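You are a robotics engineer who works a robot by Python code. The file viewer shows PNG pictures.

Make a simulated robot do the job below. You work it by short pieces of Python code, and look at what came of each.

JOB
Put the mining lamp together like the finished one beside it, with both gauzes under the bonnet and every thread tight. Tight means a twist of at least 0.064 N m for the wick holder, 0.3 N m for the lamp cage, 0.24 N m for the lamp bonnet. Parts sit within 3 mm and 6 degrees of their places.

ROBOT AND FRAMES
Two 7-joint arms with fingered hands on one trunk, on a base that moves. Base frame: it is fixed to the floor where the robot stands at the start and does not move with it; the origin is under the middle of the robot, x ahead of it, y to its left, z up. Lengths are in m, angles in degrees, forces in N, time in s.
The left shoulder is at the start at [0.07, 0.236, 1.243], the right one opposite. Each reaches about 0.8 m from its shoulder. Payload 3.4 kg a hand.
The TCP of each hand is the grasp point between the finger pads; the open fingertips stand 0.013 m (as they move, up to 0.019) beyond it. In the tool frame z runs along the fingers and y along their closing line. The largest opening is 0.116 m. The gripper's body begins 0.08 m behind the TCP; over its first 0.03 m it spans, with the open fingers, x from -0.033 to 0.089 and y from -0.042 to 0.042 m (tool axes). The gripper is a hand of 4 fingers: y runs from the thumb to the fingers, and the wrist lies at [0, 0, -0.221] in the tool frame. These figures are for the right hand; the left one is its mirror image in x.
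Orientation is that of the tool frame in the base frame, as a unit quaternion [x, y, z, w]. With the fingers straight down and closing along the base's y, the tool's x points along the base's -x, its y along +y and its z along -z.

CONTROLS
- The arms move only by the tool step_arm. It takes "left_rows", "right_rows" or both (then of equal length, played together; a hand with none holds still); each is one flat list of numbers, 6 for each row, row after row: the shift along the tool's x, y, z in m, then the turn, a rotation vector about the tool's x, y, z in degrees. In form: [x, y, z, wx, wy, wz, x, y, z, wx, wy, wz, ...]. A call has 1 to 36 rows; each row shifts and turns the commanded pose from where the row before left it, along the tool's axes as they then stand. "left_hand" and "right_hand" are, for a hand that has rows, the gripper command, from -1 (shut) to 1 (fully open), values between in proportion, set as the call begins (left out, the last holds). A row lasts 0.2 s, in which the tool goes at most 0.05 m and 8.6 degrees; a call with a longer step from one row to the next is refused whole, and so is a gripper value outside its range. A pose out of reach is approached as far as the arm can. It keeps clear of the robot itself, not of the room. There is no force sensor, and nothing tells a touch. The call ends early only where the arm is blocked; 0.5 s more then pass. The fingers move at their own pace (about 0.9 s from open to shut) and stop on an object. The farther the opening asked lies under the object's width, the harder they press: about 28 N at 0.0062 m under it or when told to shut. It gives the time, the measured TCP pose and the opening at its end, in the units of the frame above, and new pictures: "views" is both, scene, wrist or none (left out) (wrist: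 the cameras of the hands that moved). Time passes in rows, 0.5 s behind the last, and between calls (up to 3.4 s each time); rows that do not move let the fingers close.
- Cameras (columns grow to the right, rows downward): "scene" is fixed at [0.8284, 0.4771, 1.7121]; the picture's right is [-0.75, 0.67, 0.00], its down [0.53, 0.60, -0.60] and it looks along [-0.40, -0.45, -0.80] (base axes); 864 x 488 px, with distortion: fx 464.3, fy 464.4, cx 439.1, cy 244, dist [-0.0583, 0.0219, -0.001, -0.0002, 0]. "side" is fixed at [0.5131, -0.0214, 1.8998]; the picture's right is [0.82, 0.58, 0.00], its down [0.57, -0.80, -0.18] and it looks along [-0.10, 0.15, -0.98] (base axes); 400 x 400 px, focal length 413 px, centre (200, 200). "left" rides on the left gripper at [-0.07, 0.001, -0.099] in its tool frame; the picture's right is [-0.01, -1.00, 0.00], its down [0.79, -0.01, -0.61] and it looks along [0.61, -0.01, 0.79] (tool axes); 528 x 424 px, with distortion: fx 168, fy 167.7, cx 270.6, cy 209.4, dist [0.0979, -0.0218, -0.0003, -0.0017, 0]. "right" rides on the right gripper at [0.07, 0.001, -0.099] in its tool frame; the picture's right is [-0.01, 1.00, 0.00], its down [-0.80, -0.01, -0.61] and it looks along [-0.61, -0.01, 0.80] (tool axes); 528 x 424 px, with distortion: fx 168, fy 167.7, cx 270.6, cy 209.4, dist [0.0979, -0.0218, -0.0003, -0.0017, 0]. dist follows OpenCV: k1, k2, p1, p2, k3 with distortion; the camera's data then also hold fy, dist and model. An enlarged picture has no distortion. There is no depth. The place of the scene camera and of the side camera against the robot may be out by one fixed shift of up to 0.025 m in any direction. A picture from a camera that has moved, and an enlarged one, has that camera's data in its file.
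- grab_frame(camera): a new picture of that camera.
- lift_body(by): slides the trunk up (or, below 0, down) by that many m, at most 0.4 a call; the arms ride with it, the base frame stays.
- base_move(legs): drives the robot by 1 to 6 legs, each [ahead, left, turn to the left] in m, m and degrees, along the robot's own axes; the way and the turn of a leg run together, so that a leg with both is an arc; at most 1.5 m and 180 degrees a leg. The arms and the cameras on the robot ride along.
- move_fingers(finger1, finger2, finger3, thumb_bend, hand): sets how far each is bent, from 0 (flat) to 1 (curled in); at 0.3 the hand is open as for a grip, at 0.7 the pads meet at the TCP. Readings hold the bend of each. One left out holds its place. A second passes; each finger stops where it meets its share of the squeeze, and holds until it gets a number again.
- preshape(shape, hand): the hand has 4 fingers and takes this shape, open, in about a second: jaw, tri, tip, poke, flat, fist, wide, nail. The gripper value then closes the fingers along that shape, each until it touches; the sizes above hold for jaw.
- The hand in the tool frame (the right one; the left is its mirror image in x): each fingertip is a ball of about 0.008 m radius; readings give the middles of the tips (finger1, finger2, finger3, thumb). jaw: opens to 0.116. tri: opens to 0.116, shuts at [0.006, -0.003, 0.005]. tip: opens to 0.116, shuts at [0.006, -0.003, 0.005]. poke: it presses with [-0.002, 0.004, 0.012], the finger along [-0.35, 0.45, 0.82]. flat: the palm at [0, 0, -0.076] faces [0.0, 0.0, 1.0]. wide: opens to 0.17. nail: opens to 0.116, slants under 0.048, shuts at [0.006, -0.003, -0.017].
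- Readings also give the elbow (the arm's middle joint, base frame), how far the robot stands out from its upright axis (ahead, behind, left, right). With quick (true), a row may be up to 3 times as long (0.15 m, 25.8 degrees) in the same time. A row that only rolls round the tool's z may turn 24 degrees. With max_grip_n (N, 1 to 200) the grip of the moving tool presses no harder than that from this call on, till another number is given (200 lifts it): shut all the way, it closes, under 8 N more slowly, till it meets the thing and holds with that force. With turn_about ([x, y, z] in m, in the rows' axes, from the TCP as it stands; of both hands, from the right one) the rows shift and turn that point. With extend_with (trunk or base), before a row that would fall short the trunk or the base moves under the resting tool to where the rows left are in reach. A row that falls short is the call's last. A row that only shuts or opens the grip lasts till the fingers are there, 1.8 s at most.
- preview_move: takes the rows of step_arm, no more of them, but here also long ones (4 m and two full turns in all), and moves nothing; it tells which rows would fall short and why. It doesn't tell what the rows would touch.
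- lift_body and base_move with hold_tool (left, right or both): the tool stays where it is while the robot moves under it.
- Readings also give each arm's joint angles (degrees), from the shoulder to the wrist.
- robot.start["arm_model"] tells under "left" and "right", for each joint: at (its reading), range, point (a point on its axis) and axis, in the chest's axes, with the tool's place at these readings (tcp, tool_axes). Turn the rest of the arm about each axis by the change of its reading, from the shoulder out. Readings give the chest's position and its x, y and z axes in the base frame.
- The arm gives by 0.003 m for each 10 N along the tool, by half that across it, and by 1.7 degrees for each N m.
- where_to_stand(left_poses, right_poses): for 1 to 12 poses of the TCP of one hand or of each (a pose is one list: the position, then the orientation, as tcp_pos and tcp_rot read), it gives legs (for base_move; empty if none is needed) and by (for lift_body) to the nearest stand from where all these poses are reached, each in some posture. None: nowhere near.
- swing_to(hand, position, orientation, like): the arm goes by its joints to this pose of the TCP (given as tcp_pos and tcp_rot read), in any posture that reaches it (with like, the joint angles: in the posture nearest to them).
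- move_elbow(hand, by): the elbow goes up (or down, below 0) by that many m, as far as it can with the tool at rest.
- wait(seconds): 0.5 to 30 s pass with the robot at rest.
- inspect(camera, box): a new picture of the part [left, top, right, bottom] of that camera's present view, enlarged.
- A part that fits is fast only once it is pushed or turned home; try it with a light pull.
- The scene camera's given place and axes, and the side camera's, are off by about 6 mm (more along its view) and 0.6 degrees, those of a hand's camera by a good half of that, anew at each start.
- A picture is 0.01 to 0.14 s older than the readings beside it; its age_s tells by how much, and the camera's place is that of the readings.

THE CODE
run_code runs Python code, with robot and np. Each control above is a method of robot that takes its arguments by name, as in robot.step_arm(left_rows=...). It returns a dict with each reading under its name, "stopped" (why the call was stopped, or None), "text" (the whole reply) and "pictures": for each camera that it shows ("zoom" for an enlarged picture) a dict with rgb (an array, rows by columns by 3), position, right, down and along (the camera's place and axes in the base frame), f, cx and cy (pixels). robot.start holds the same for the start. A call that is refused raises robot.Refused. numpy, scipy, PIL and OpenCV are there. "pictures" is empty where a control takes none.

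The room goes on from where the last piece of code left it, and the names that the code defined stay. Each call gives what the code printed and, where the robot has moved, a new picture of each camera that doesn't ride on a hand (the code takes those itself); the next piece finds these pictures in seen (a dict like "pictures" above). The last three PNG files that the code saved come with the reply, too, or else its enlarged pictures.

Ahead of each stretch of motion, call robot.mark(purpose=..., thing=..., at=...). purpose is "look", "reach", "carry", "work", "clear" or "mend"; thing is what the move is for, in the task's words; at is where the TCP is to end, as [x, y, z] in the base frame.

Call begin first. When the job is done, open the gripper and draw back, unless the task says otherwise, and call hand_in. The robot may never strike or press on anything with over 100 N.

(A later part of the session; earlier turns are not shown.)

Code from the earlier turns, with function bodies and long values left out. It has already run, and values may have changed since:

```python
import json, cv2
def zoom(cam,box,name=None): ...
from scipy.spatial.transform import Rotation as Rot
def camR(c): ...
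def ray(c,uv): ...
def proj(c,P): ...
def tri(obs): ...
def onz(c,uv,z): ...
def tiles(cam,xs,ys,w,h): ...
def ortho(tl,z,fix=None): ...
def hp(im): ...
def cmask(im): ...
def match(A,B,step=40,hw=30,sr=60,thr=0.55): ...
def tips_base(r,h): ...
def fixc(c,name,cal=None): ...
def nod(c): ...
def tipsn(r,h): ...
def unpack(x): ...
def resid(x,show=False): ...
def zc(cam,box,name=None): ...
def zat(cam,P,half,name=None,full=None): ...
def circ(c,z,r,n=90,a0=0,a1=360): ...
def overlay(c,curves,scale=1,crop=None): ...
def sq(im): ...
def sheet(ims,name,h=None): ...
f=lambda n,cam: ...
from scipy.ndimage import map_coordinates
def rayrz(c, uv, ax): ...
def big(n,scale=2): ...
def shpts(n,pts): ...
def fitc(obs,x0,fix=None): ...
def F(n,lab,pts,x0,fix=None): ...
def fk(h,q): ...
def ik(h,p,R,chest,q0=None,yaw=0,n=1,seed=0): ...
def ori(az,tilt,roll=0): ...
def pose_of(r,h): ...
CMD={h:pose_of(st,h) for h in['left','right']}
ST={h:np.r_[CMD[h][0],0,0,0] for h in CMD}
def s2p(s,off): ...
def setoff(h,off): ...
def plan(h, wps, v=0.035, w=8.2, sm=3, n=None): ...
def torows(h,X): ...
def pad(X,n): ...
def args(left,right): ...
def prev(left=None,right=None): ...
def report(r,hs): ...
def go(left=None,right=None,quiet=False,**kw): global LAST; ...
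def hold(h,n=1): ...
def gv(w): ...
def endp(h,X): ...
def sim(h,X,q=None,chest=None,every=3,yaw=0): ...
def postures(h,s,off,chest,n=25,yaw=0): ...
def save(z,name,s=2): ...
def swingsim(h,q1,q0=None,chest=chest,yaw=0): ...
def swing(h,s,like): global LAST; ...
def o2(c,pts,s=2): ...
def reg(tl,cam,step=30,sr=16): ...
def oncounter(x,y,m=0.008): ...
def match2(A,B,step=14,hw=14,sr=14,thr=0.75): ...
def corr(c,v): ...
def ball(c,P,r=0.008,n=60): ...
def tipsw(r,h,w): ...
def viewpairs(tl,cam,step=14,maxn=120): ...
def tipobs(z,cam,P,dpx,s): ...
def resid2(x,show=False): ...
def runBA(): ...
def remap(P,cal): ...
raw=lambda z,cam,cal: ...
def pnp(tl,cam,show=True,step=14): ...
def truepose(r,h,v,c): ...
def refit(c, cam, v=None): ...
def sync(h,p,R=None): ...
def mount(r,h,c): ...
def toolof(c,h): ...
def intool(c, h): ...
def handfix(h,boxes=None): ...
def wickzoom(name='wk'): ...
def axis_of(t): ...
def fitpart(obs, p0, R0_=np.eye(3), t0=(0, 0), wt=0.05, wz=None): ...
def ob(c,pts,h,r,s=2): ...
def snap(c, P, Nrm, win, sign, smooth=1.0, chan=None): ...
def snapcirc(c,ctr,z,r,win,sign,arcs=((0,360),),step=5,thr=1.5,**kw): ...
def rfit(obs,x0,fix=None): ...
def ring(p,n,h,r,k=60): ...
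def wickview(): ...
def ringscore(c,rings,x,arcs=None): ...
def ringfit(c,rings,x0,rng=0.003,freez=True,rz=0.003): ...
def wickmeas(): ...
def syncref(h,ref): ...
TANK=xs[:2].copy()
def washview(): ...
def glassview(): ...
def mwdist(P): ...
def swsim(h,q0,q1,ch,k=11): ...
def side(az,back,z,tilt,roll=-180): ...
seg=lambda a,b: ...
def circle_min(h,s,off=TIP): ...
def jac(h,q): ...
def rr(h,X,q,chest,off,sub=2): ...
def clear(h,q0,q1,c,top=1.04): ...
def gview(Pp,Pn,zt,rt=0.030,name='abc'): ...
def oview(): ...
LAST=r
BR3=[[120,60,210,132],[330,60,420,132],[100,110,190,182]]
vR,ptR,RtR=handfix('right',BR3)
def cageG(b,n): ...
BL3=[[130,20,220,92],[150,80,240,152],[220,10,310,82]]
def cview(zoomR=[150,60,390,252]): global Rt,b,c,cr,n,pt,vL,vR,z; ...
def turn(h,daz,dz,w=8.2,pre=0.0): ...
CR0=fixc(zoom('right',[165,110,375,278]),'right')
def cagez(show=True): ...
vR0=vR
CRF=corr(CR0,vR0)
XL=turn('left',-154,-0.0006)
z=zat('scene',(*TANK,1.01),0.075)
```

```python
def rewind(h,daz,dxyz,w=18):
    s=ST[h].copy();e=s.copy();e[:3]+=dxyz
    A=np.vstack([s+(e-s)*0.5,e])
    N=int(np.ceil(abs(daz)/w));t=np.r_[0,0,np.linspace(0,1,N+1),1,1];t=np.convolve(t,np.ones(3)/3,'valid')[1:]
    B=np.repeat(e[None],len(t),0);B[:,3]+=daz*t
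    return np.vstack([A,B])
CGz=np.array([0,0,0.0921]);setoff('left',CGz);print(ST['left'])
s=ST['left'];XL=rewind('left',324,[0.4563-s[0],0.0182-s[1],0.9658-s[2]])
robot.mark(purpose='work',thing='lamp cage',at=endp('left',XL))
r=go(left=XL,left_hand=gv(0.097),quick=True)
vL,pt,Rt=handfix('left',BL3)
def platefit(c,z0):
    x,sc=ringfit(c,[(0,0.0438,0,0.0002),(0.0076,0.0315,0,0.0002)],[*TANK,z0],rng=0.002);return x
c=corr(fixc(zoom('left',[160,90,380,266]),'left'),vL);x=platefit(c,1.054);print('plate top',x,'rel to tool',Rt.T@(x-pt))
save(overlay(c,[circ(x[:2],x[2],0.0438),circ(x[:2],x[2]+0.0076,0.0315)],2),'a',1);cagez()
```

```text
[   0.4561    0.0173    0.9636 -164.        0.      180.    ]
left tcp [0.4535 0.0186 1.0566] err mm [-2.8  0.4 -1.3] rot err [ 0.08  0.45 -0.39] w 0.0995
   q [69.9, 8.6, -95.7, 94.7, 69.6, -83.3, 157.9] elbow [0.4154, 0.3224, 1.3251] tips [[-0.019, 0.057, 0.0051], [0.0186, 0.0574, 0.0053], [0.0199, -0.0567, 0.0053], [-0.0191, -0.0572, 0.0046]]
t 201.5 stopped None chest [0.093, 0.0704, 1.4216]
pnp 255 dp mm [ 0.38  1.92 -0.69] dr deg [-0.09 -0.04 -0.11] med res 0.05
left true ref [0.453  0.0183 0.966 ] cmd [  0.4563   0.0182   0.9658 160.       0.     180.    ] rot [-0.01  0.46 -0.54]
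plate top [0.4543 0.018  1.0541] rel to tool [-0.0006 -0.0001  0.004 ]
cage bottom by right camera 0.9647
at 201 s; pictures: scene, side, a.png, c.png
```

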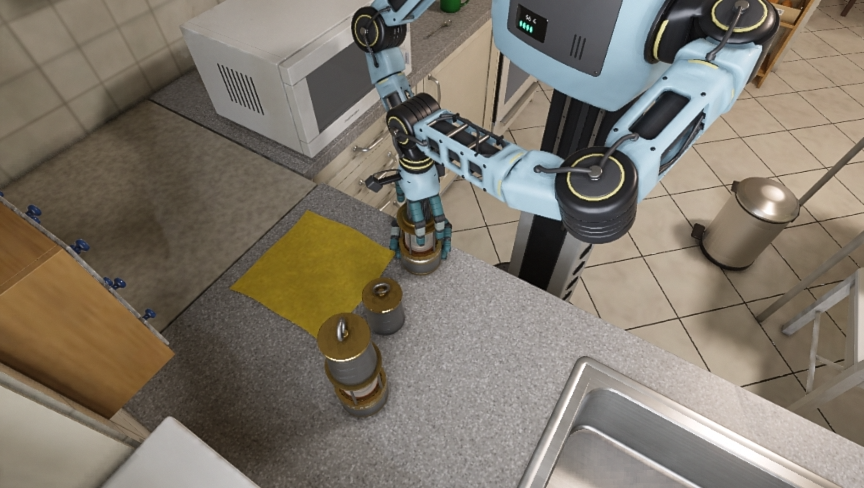

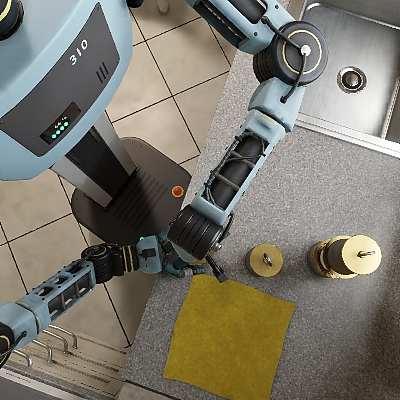

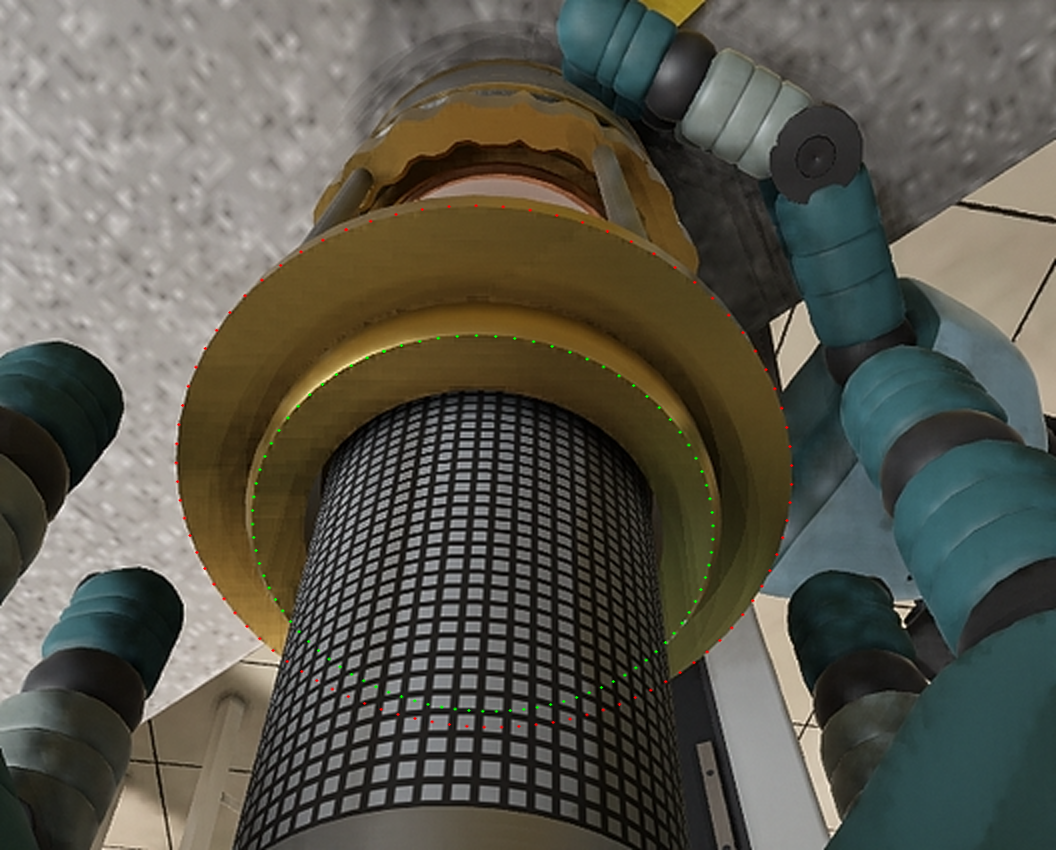

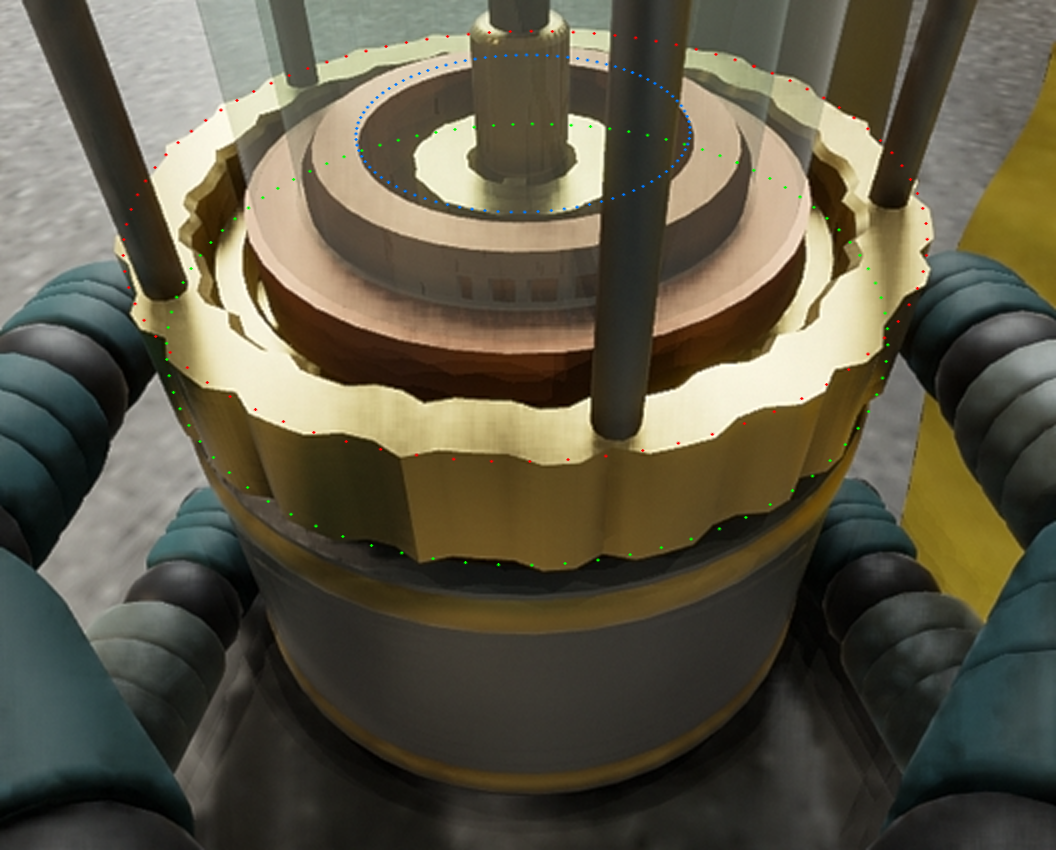

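```python
robot.mark(purpose='work',thing='lamp cage',at=endp('left',hold('left')))
XL=np.vstack([ST['left']+[0,0,-0.0009,0,0,0]]*3)
r=go(left=XL,left_hand=-1,max_grip_n=16)
setoff('left',[-0.0005,0,0.0921])
XL=turn('left',-324,-0.0013,w=12,pre=0.0003)
robot.mark(purpose='work',thing='lamp cage',at=endp('left',XL))
r=go(left=XL,quick=True);cagez()
z=zat('scene',(*TANK,1.01),0.075);save(z,'b',1.5)
vL,pt,Rt=handfix('left',[[130,20,220,92],[220,10,310,82],[310,20,400,92]])
c=corr(fixc(zoom('left',[160,90,380,266]),'left'),vL);x=platefit(c,1.053);print('plate top',x,'rel to tool',Rt.T@(x-pt))
save(overlay(c,[circ(x[:2],x[2],0.0438),circ(x[:2],x[2]+0.0076,0.0315)],2),'a',1)
```

```text
left tcp [0.453  0.0194 1.0577] err mm [-3.3  1.2  0.7] rot err [ 0.06  0.34 -0.51] w 0.0739
   q [69.8, 8.5, -95.8, 94.6, 69.5, -83.2, 157.7] elbow [0.4198, 0.3196, 1.3244] tips [[-0.0186, 0.0455, 0.0056], [0.0187, 0.0456, 0.0052], [0.0193, -0.0443, 0.0051], [-0.0187, -0.0445, 0.0044]]
t 203.4 stopped None chest [0.093, 0.0704, 1.4216]
left tcp [0.4535 0.0196 1.0572] err mm [-2.8  1.7  1.8] rot err [-0.03  0.23 -0.49] w 0.0739
   q [86.8, 4.5, -112.1, 94.9, 84.6, -68.1, -162.3] elbow [0.4338, 0.2991, 1.3953] tips [[-0.0191, 0.0454, 0.0042], [0.0187, 0.0456, 0.0052], [0.0182, -0.044, 0.0052], [-0.0187, -0.045, 0.0054]]
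t 210.7 stopped None chest [0.0928, 0.0692, 1.421]
cage bottom by right camera 0.964
pnp 149 dp mm [-0.54  1.42  0.06] dr deg [-0.01 -0.02  0.01] med res 0.05
left true ref [0.454  0.0181 0.9646] cmd [   0.4568    0.018     0.9633 -164.        0.      180.    ] rot [-0.06  0.25 -0.61]
plate top [0.4544 0.0187 1.0529] rel to tool [-0.0006  0.0005  0.0037]
at 211 s; pictures: scene, side, c.png, b.png, a.png
```

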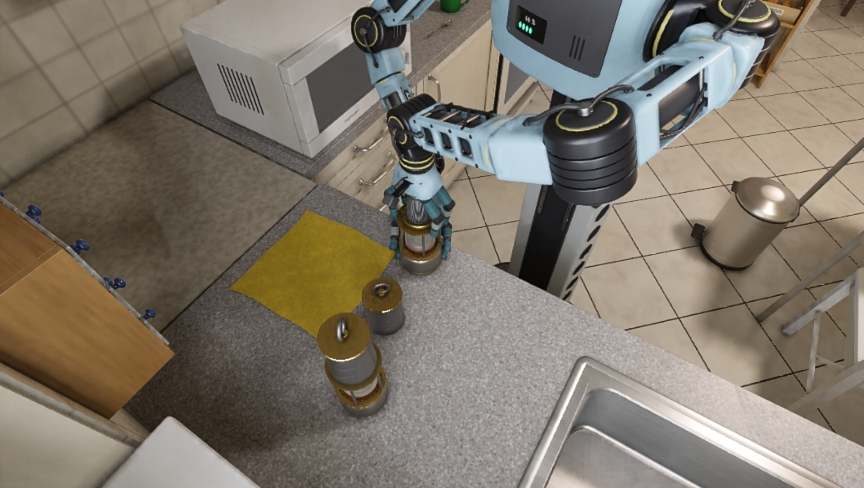

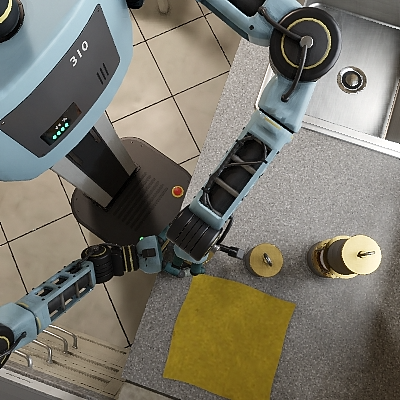

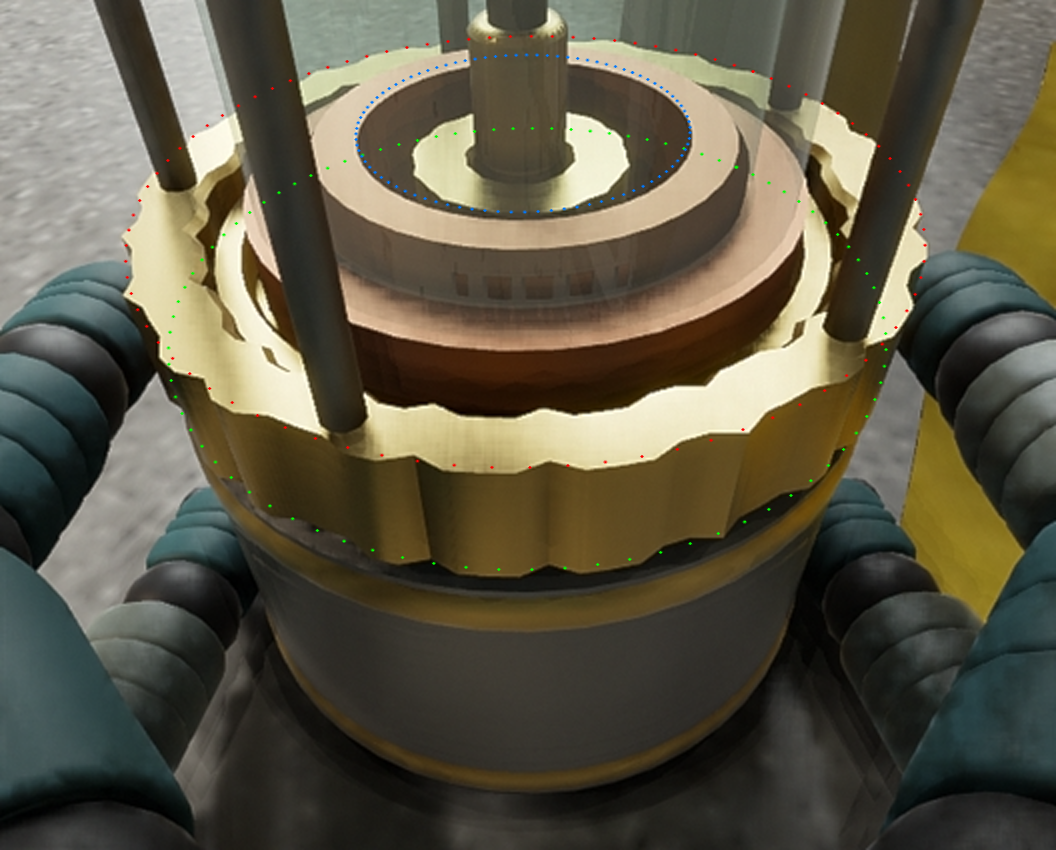

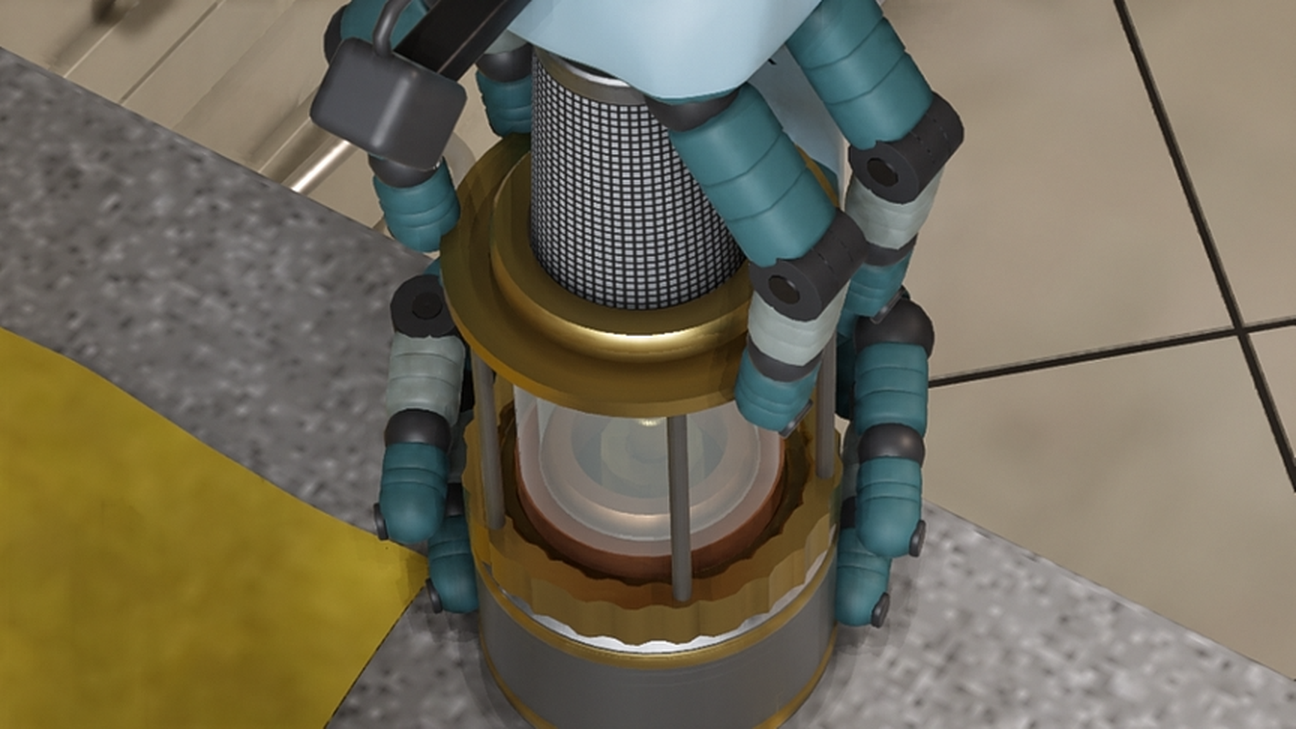

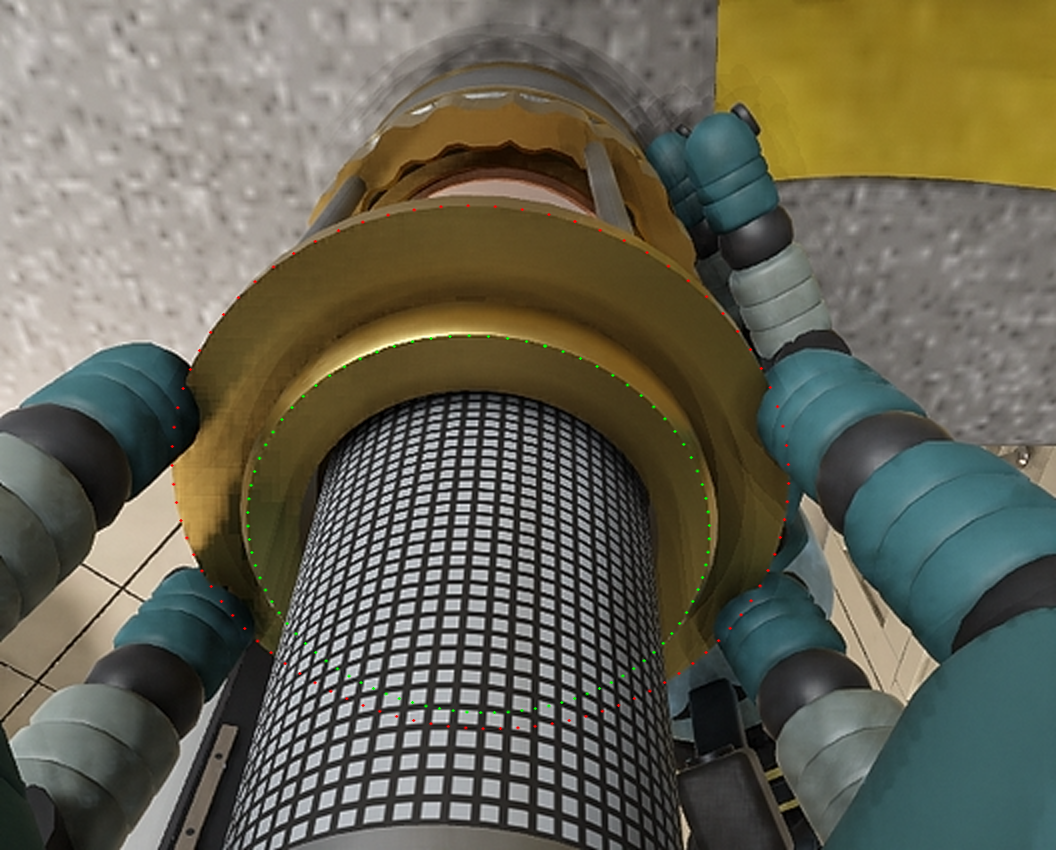

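```python
setoff('left',CGz)
s=ST['left'];XL=rewind('left',324,[0.4566-s[0],0.0182-s[1],0.9638-s[2]])
robot.mark(purpose='work',thing='lamp cage',at=endp('left',XL))
r=go(left=XL,left_hand=gv(0.095),quick=True)
r=go(left=hold('left',3),left_hand=-1,max_grip_n=16)
def state(boxes,z0=1.053,name='a'):
    global vL,pt,Rt,c
    vL,pt,Rt=handfix('left',boxes)
    c=corr(fixc(zoom('left',[160,90,380,266]),'left'),vL);x=platefit(c,z0);print('plate top',x,'rel to tool',Rt.T@(x-pt))
    save(overlay(c,[circ(x[:2],x[2],0.0438),circ(x[:2],x[2]+0.0076,0.0315)],2),name,1);return x
x=state(BL3);cagez()
```

```text
left tcp [0.4556 0.019  1.0574] err mm [-1.   0.8  1.5] rot err [-0.07  0.25 -0.51] w 0.0965
   q [71.3, 8.5, -96.9, 94.7, 70.8, -82.2, 158.1] elbow [0.4191, 0.3171, 1.3292] tips [[-0.019, 0.0558, 0.0047], [0.0191, 0.0545, 0.0048], [0.0189, -0.0554, 0.0053], [-0.0187, -0.055, 0.0047]]
t 216.9 stopped None chest [0.0937, 0.0701, 1.4215]
left tcp [0.4552 0.0181 1.0567] err mm [-1.4 -0.1  0.8] rot err [-0.03  0.47 -0.39] w 0.0712
   q [71.2, 8.5, -96.9, 94.6, 70.8, -82.1, 158.1] elbow [0.4191, 0.3171, 1.3292] tips [[-0.0195, 0.0438, 0.0041], [0.0191, 0.0447, 0.0049], [0.0185, -0.0447, 0.0041], [-0.0185, -0.0443, 0.0041]]
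t 218.7 stopped None chest [0.0936, 0.0698, 1.4215]
pnp 256 dp mm [ 0.04  0.09 -1.29] dr deg [-0.06 -0.02 -0.07] med res 0.06
left true ref [0.4539 0.0177 0.9659] cmd [  0.4566   0.0182   0.9638 160.       0.     180.    ] rot [-0.23  0.5  -0.53]
plate top [0.4545 0.0183 1.053 ] rel to tool [0.0003 0.0002 0.005 ]
cage bottom by right camera 0.9638
at 219 s; pictures: scene, side, a.png, c.png
```

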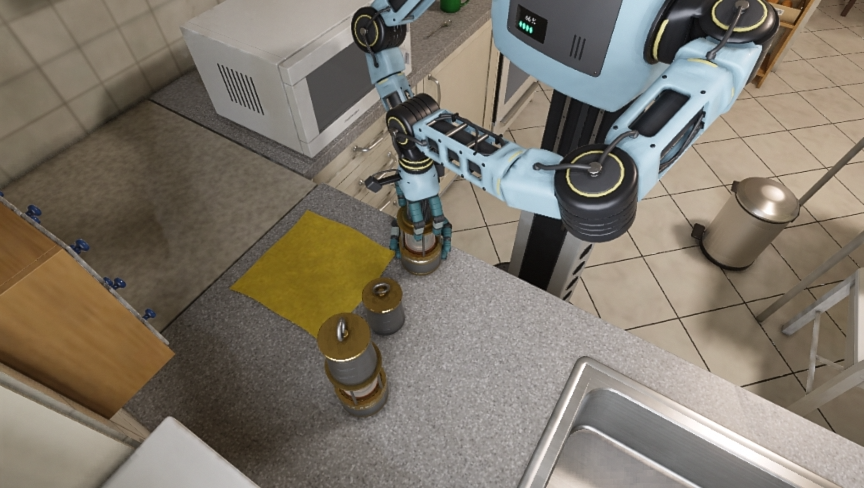

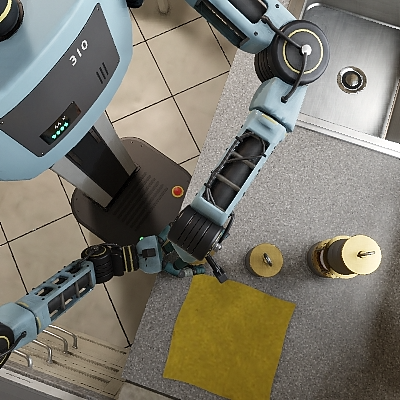

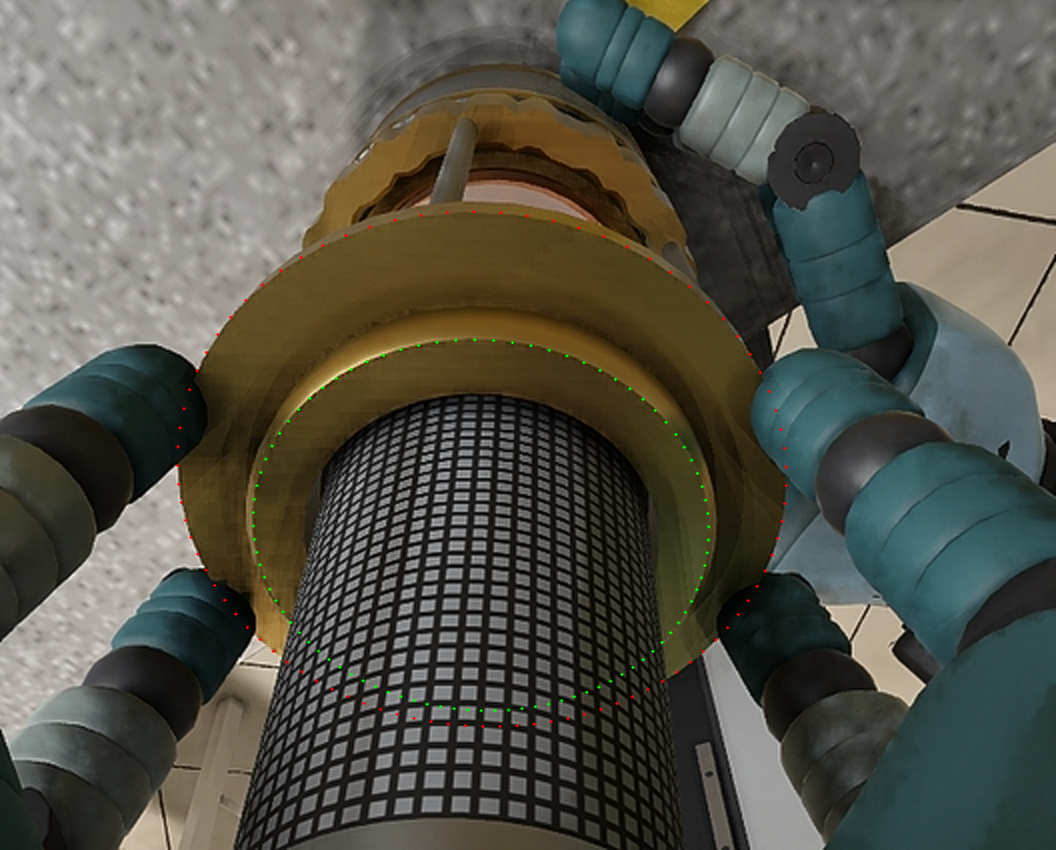

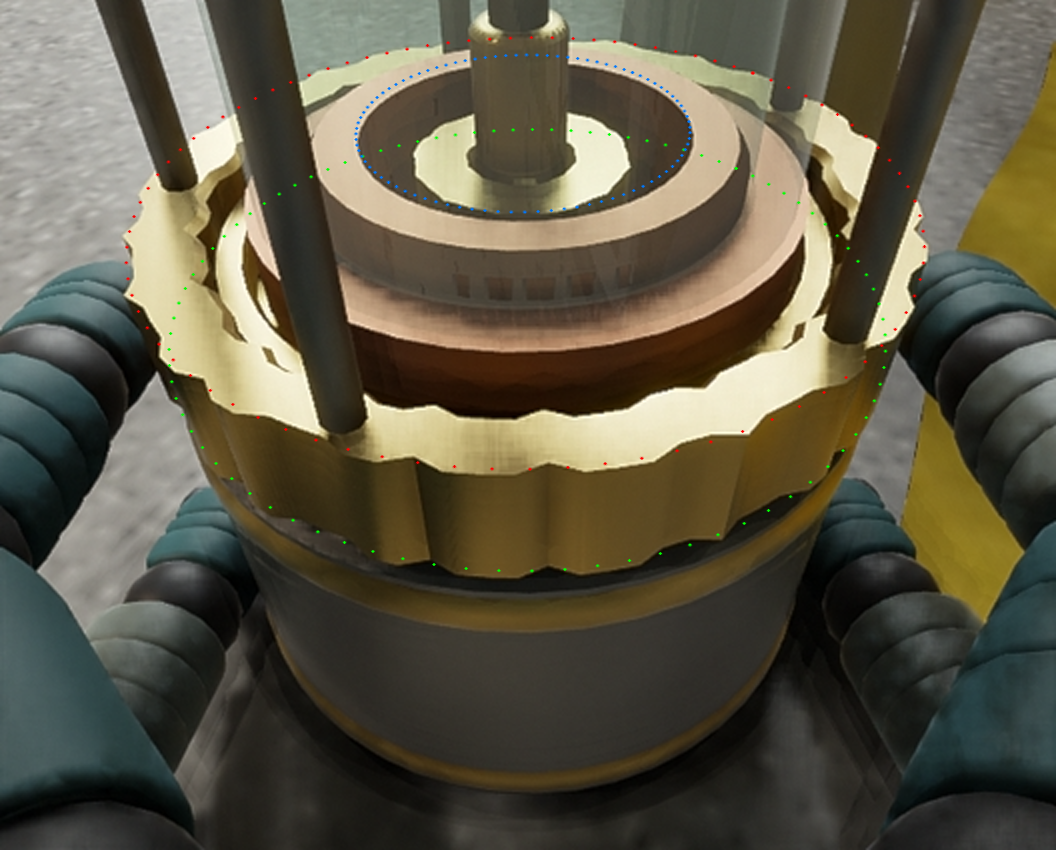

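```python
def twist(r):
    o=[]
    for h in ('left','right'):
        o.append(Rot.from_matrix(Rot.from_quat(r[h+'_tcp_rot']).as_matrix()@CMD[h][1].T).as_rotvec(degrees=True)[2])
    print('az',ST['left'][3],'yaw err left, right',np.round(o,2),'j7',r['left_joint angles'][6]);return o
twist(LAST)
XL=turn('left',-235,-0.0009,w=11,pre=0.0012)
robot.mark(purpose='work',thing='lamp cage',at=endp('left',XL))
r=go(left=XL,quick=True);twist(r);cagez()
c=fixc(robot.grab_frame(camera='left')['pictures']['left'],'left');save(c,'b',2)
```

```text
az 160.0 yaw err left, right [-0.39  0.15] j7 158.1
left tcp [0.4547 0.0197 1.0577] err mm [-1.9  1.5  3.9] rot err [ 0.39  0.13 -0.05] w 0.0712
   q [84.1, 5.3, -109.5, 94.6, 82.1, -70.9, -73.3] elbow [0.4319, 0.3072, 1.3831] tips [[-0.0187, 0.0454, 0.005], [0.0191, 0.0447, 0.0049], [0.0185, -0.0447, 0.0041], [-0.0185, -0.0443, 0.0041]]
t 224.0 stopped None chest [0.0938, 0.07, 1.421]
az -75.0 yaw err left, right [-0.05  0.15] j7 -73.3
cage bottom by right camera 0.9631
at 224 s; pictures: scene, side, c.png, b.png
```

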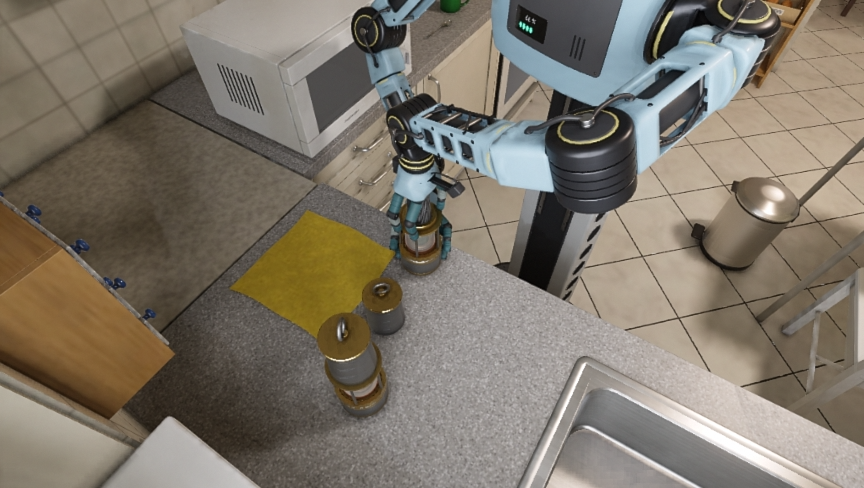

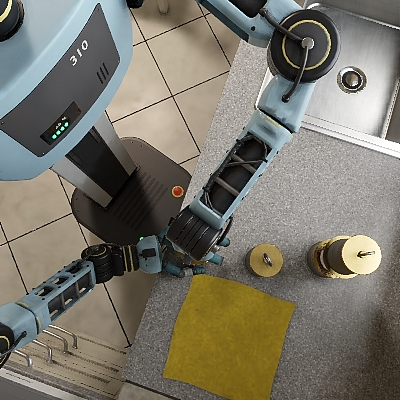

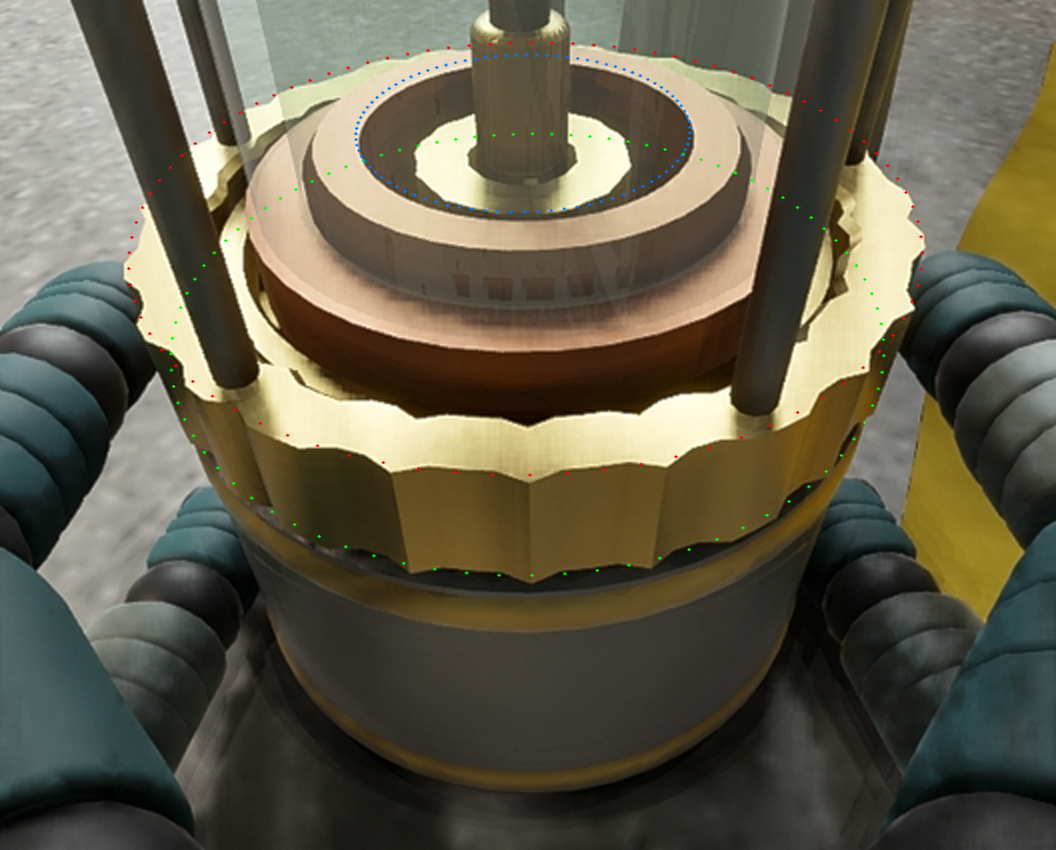

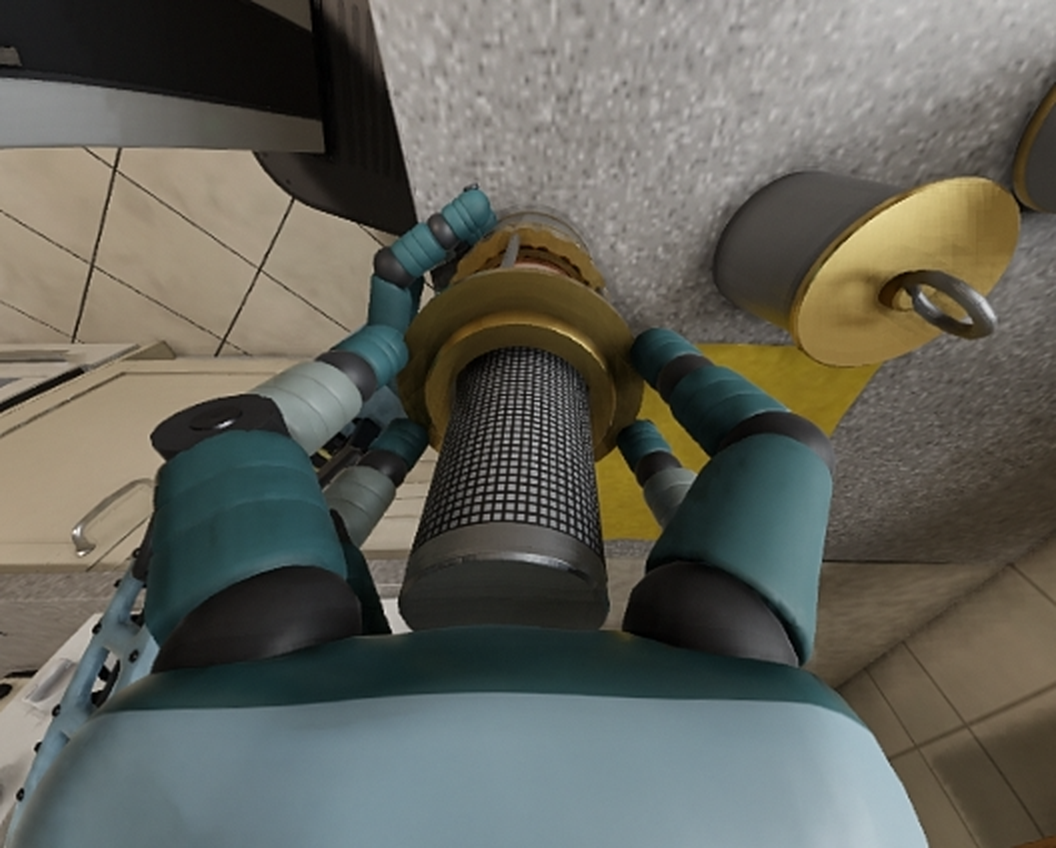

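```python
BL4=[[220,10,310,82],[310,10,400,82],[280,60,370,132]]
x=state(BL4,1.052)
vR,ptR,RtR=handfix('right',BR3)
```

```text
pnp 301 dp mm [-2.61 -0.14  0.52] dr deg [ 0.03 -0.01  0.03] med res 0.05
left true ref [0.4547 0.0197 0.9647] cmd [  0.4566   0.0182   0.9617 -75.       0.     180.    ] rot [ 0.39  0.04 -0.14]
plate top [0.4542 0.0188 1.0521] rel to tool [0.0002 0.0006 0.0048]
pnp 1244 dp mm [ 0.29  0.22 -1.27] dr deg [ 0.06  0.03 -0.12] med res 0.05
right true ref [0.4539 0.0173 0.9394] cmd [   0.4545    0.0198    0.94     46.       79.     -180.    ] rot [-0.12  0.27 -0.13]
at 224 s; pictures: a.png
```

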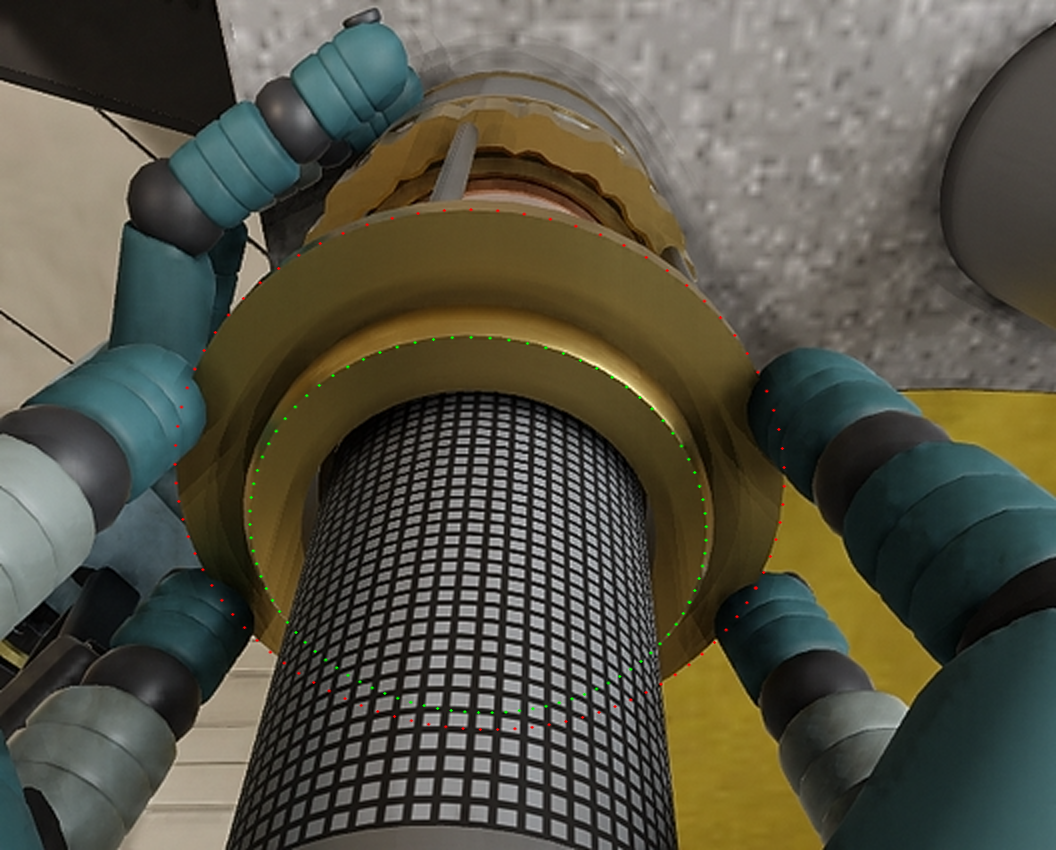

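```python
XL=turn('left',-35,-0.0001,w=6)
robot.mark(purpose='work',thing='lamp cage',at=endp('left',XL))
r=go(left=XL);twist(r);cagez()
x=state(BL4,1.052);vR,ptR,RtR=handfix('right',BR3)
```

```text
left tcp [0.4552 0.0194 1.0572] err mm [-1.4  1.2  3.5] rot err [-0.07  0.09 -0.11] w 0.0712
   q [84.7, 5.0, -110.7, 94.3, 82.8, -69.3, -108.5] elbow [0.4326, 0.3058, 1.3875] tips [[-0.0187, 0.0454, 0.005], [0.0191, 0.0447, 0.0049], [0.0185, -0.0447, 0.0041], [-0.0185, -0.0443, 0.0041]]
t 225.9 stopped None chest [0.0927, 0.0701, 1.4235]
az -110.0 yaw err left, right [-0.11  0.15] j7 -108.5
cage bottom by right camera 0.963
pnp 223 dp mm [-2.36  0.89  0.11] dr deg [ 0.01  0.01 -0.02] med res 0.05
left true ref [0.4552 0.0183 0.9644] cmd [   0.4566    0.0182    0.9616 -110.        0.      180.    ] rot [-0.08  0.13 -0.23]
plate top [0.4546 0.0186 1.0521] rel to tool [0.0002 0.0008 0.0044]
pnp 1126 dp mm [ 0.23  0.2  -1.32] dr deg [ 0.05  0.03 -0.13] med res 0.06
right true ref [0.4538 0.0174 0.9395] cmd [   0.4545    0.0198    0.94     46.       79.     -180.    ] rot [-0.14  0.26 -0.13]
at 226 s; pictures: scene, side, c.png, a.png
```

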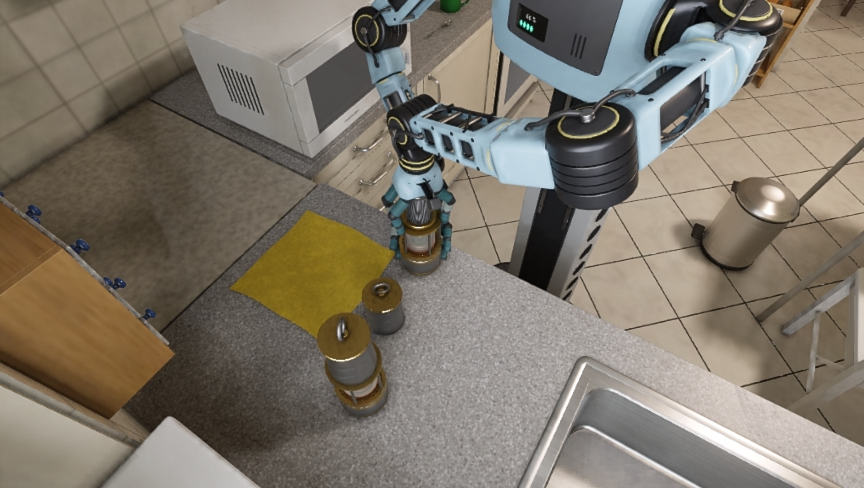

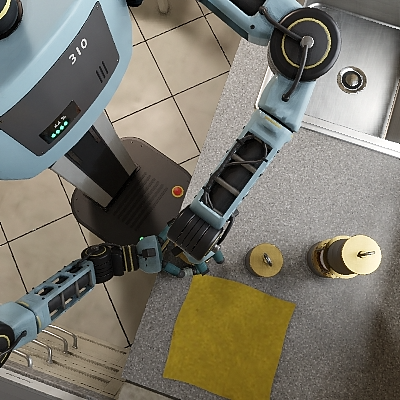

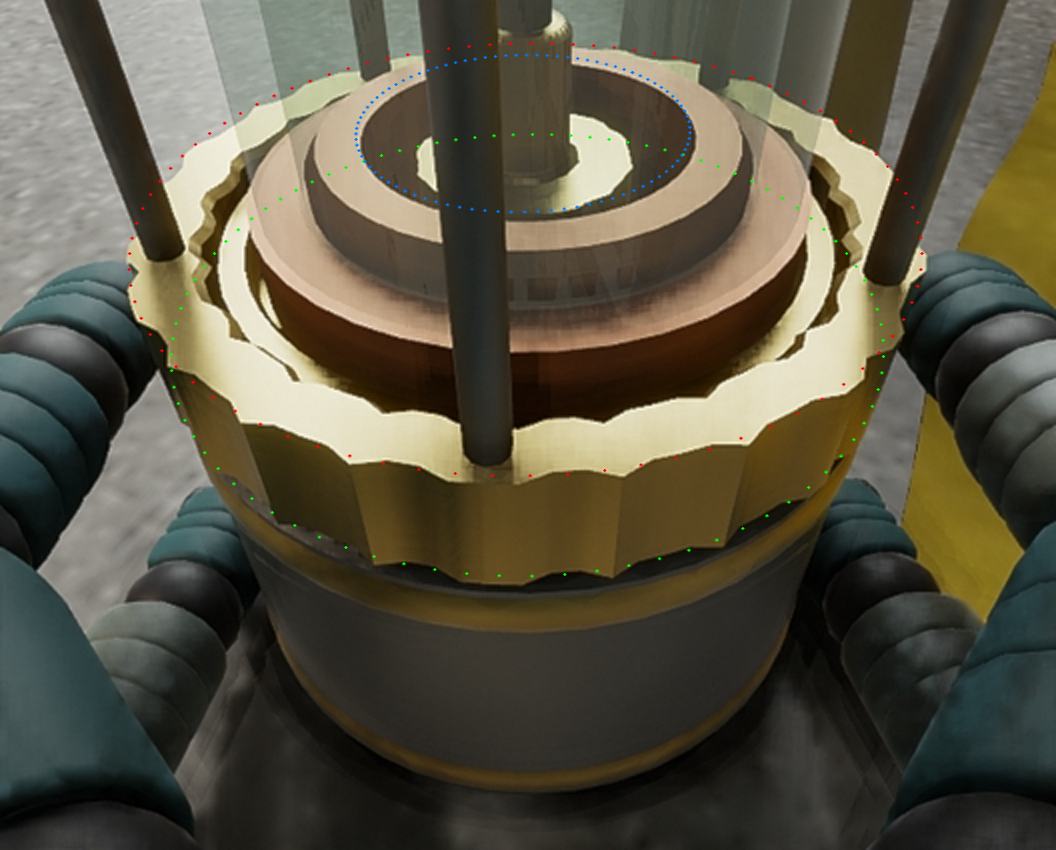

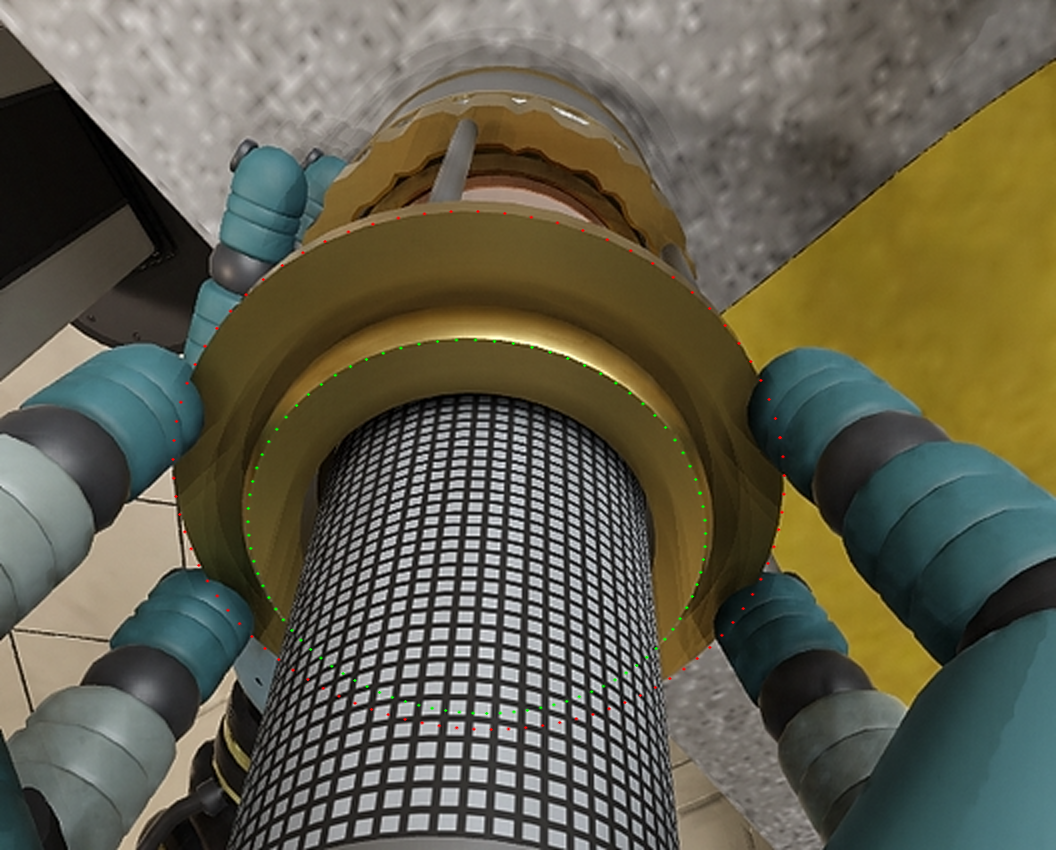

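```python
XL=turn('left',-54,-0.0001,w=7)
robot.mark(purpose='work',thing='lamp cage',at=endp('left',XL))
r=go(left=XL);twist(r);cagez()
x=state([[130,20,220,92],[220,10,310,82],[310,20,400,92]],1.052);vR,ptR,RtR=handfix('right',BR3)
```

```text
left tcp [0.4552 0.0185 1.057 ] err mm [-1.4  0.3  3.4] rot err [-0.11 -0.02 -0.26] w 0.0712
   q [86.5, 4.7, -111.9, 95.0, 84.1, -68.1, -162.0] elbow [0.4342, 0.3024, 1.393] tips [[-0.0187, 0.0454, 0.005], [0.0191, 0.0447, 0.0049], [0.0185, -0.0447, 0.0041], [-0.0185, -0.0443, 0.0041]]
t 228.3 stopped None chest [0.0929, 0.0712, 1.4214]
az -164.0 yaw err left, right [-0.26  0.  ] j7 -162.0
cage bottom by right camera 0.96255
pnp 150 dp mm [-1.76  0.7  -0.68] dr deg [-0.04 -0.   -0.04] med res 0.05
left true ref [0.4548 0.0177 0.9647] cmd [   0.4566    0.0182    0.9615 -164.        0.      180.    ] rot [-0.21  0.02 -0.29]
plate top [0.4545 0.0184 1.0517] rel to tool [0.0002 0.0005 0.0051]
pnp 1180 dp mm [ 0.26  0.24 -1.33] dr deg [ 0.05  0.03 -0.12] med res 0.06
right true ref [0.4539 0.0173 0.9395] cmd [   0.4545    0.0198    0.94     46.       79.     -180.    ] rot [-0.12  0.28 -0.11]
at 228 s; pictures: scene, side, c.png, a.png
```

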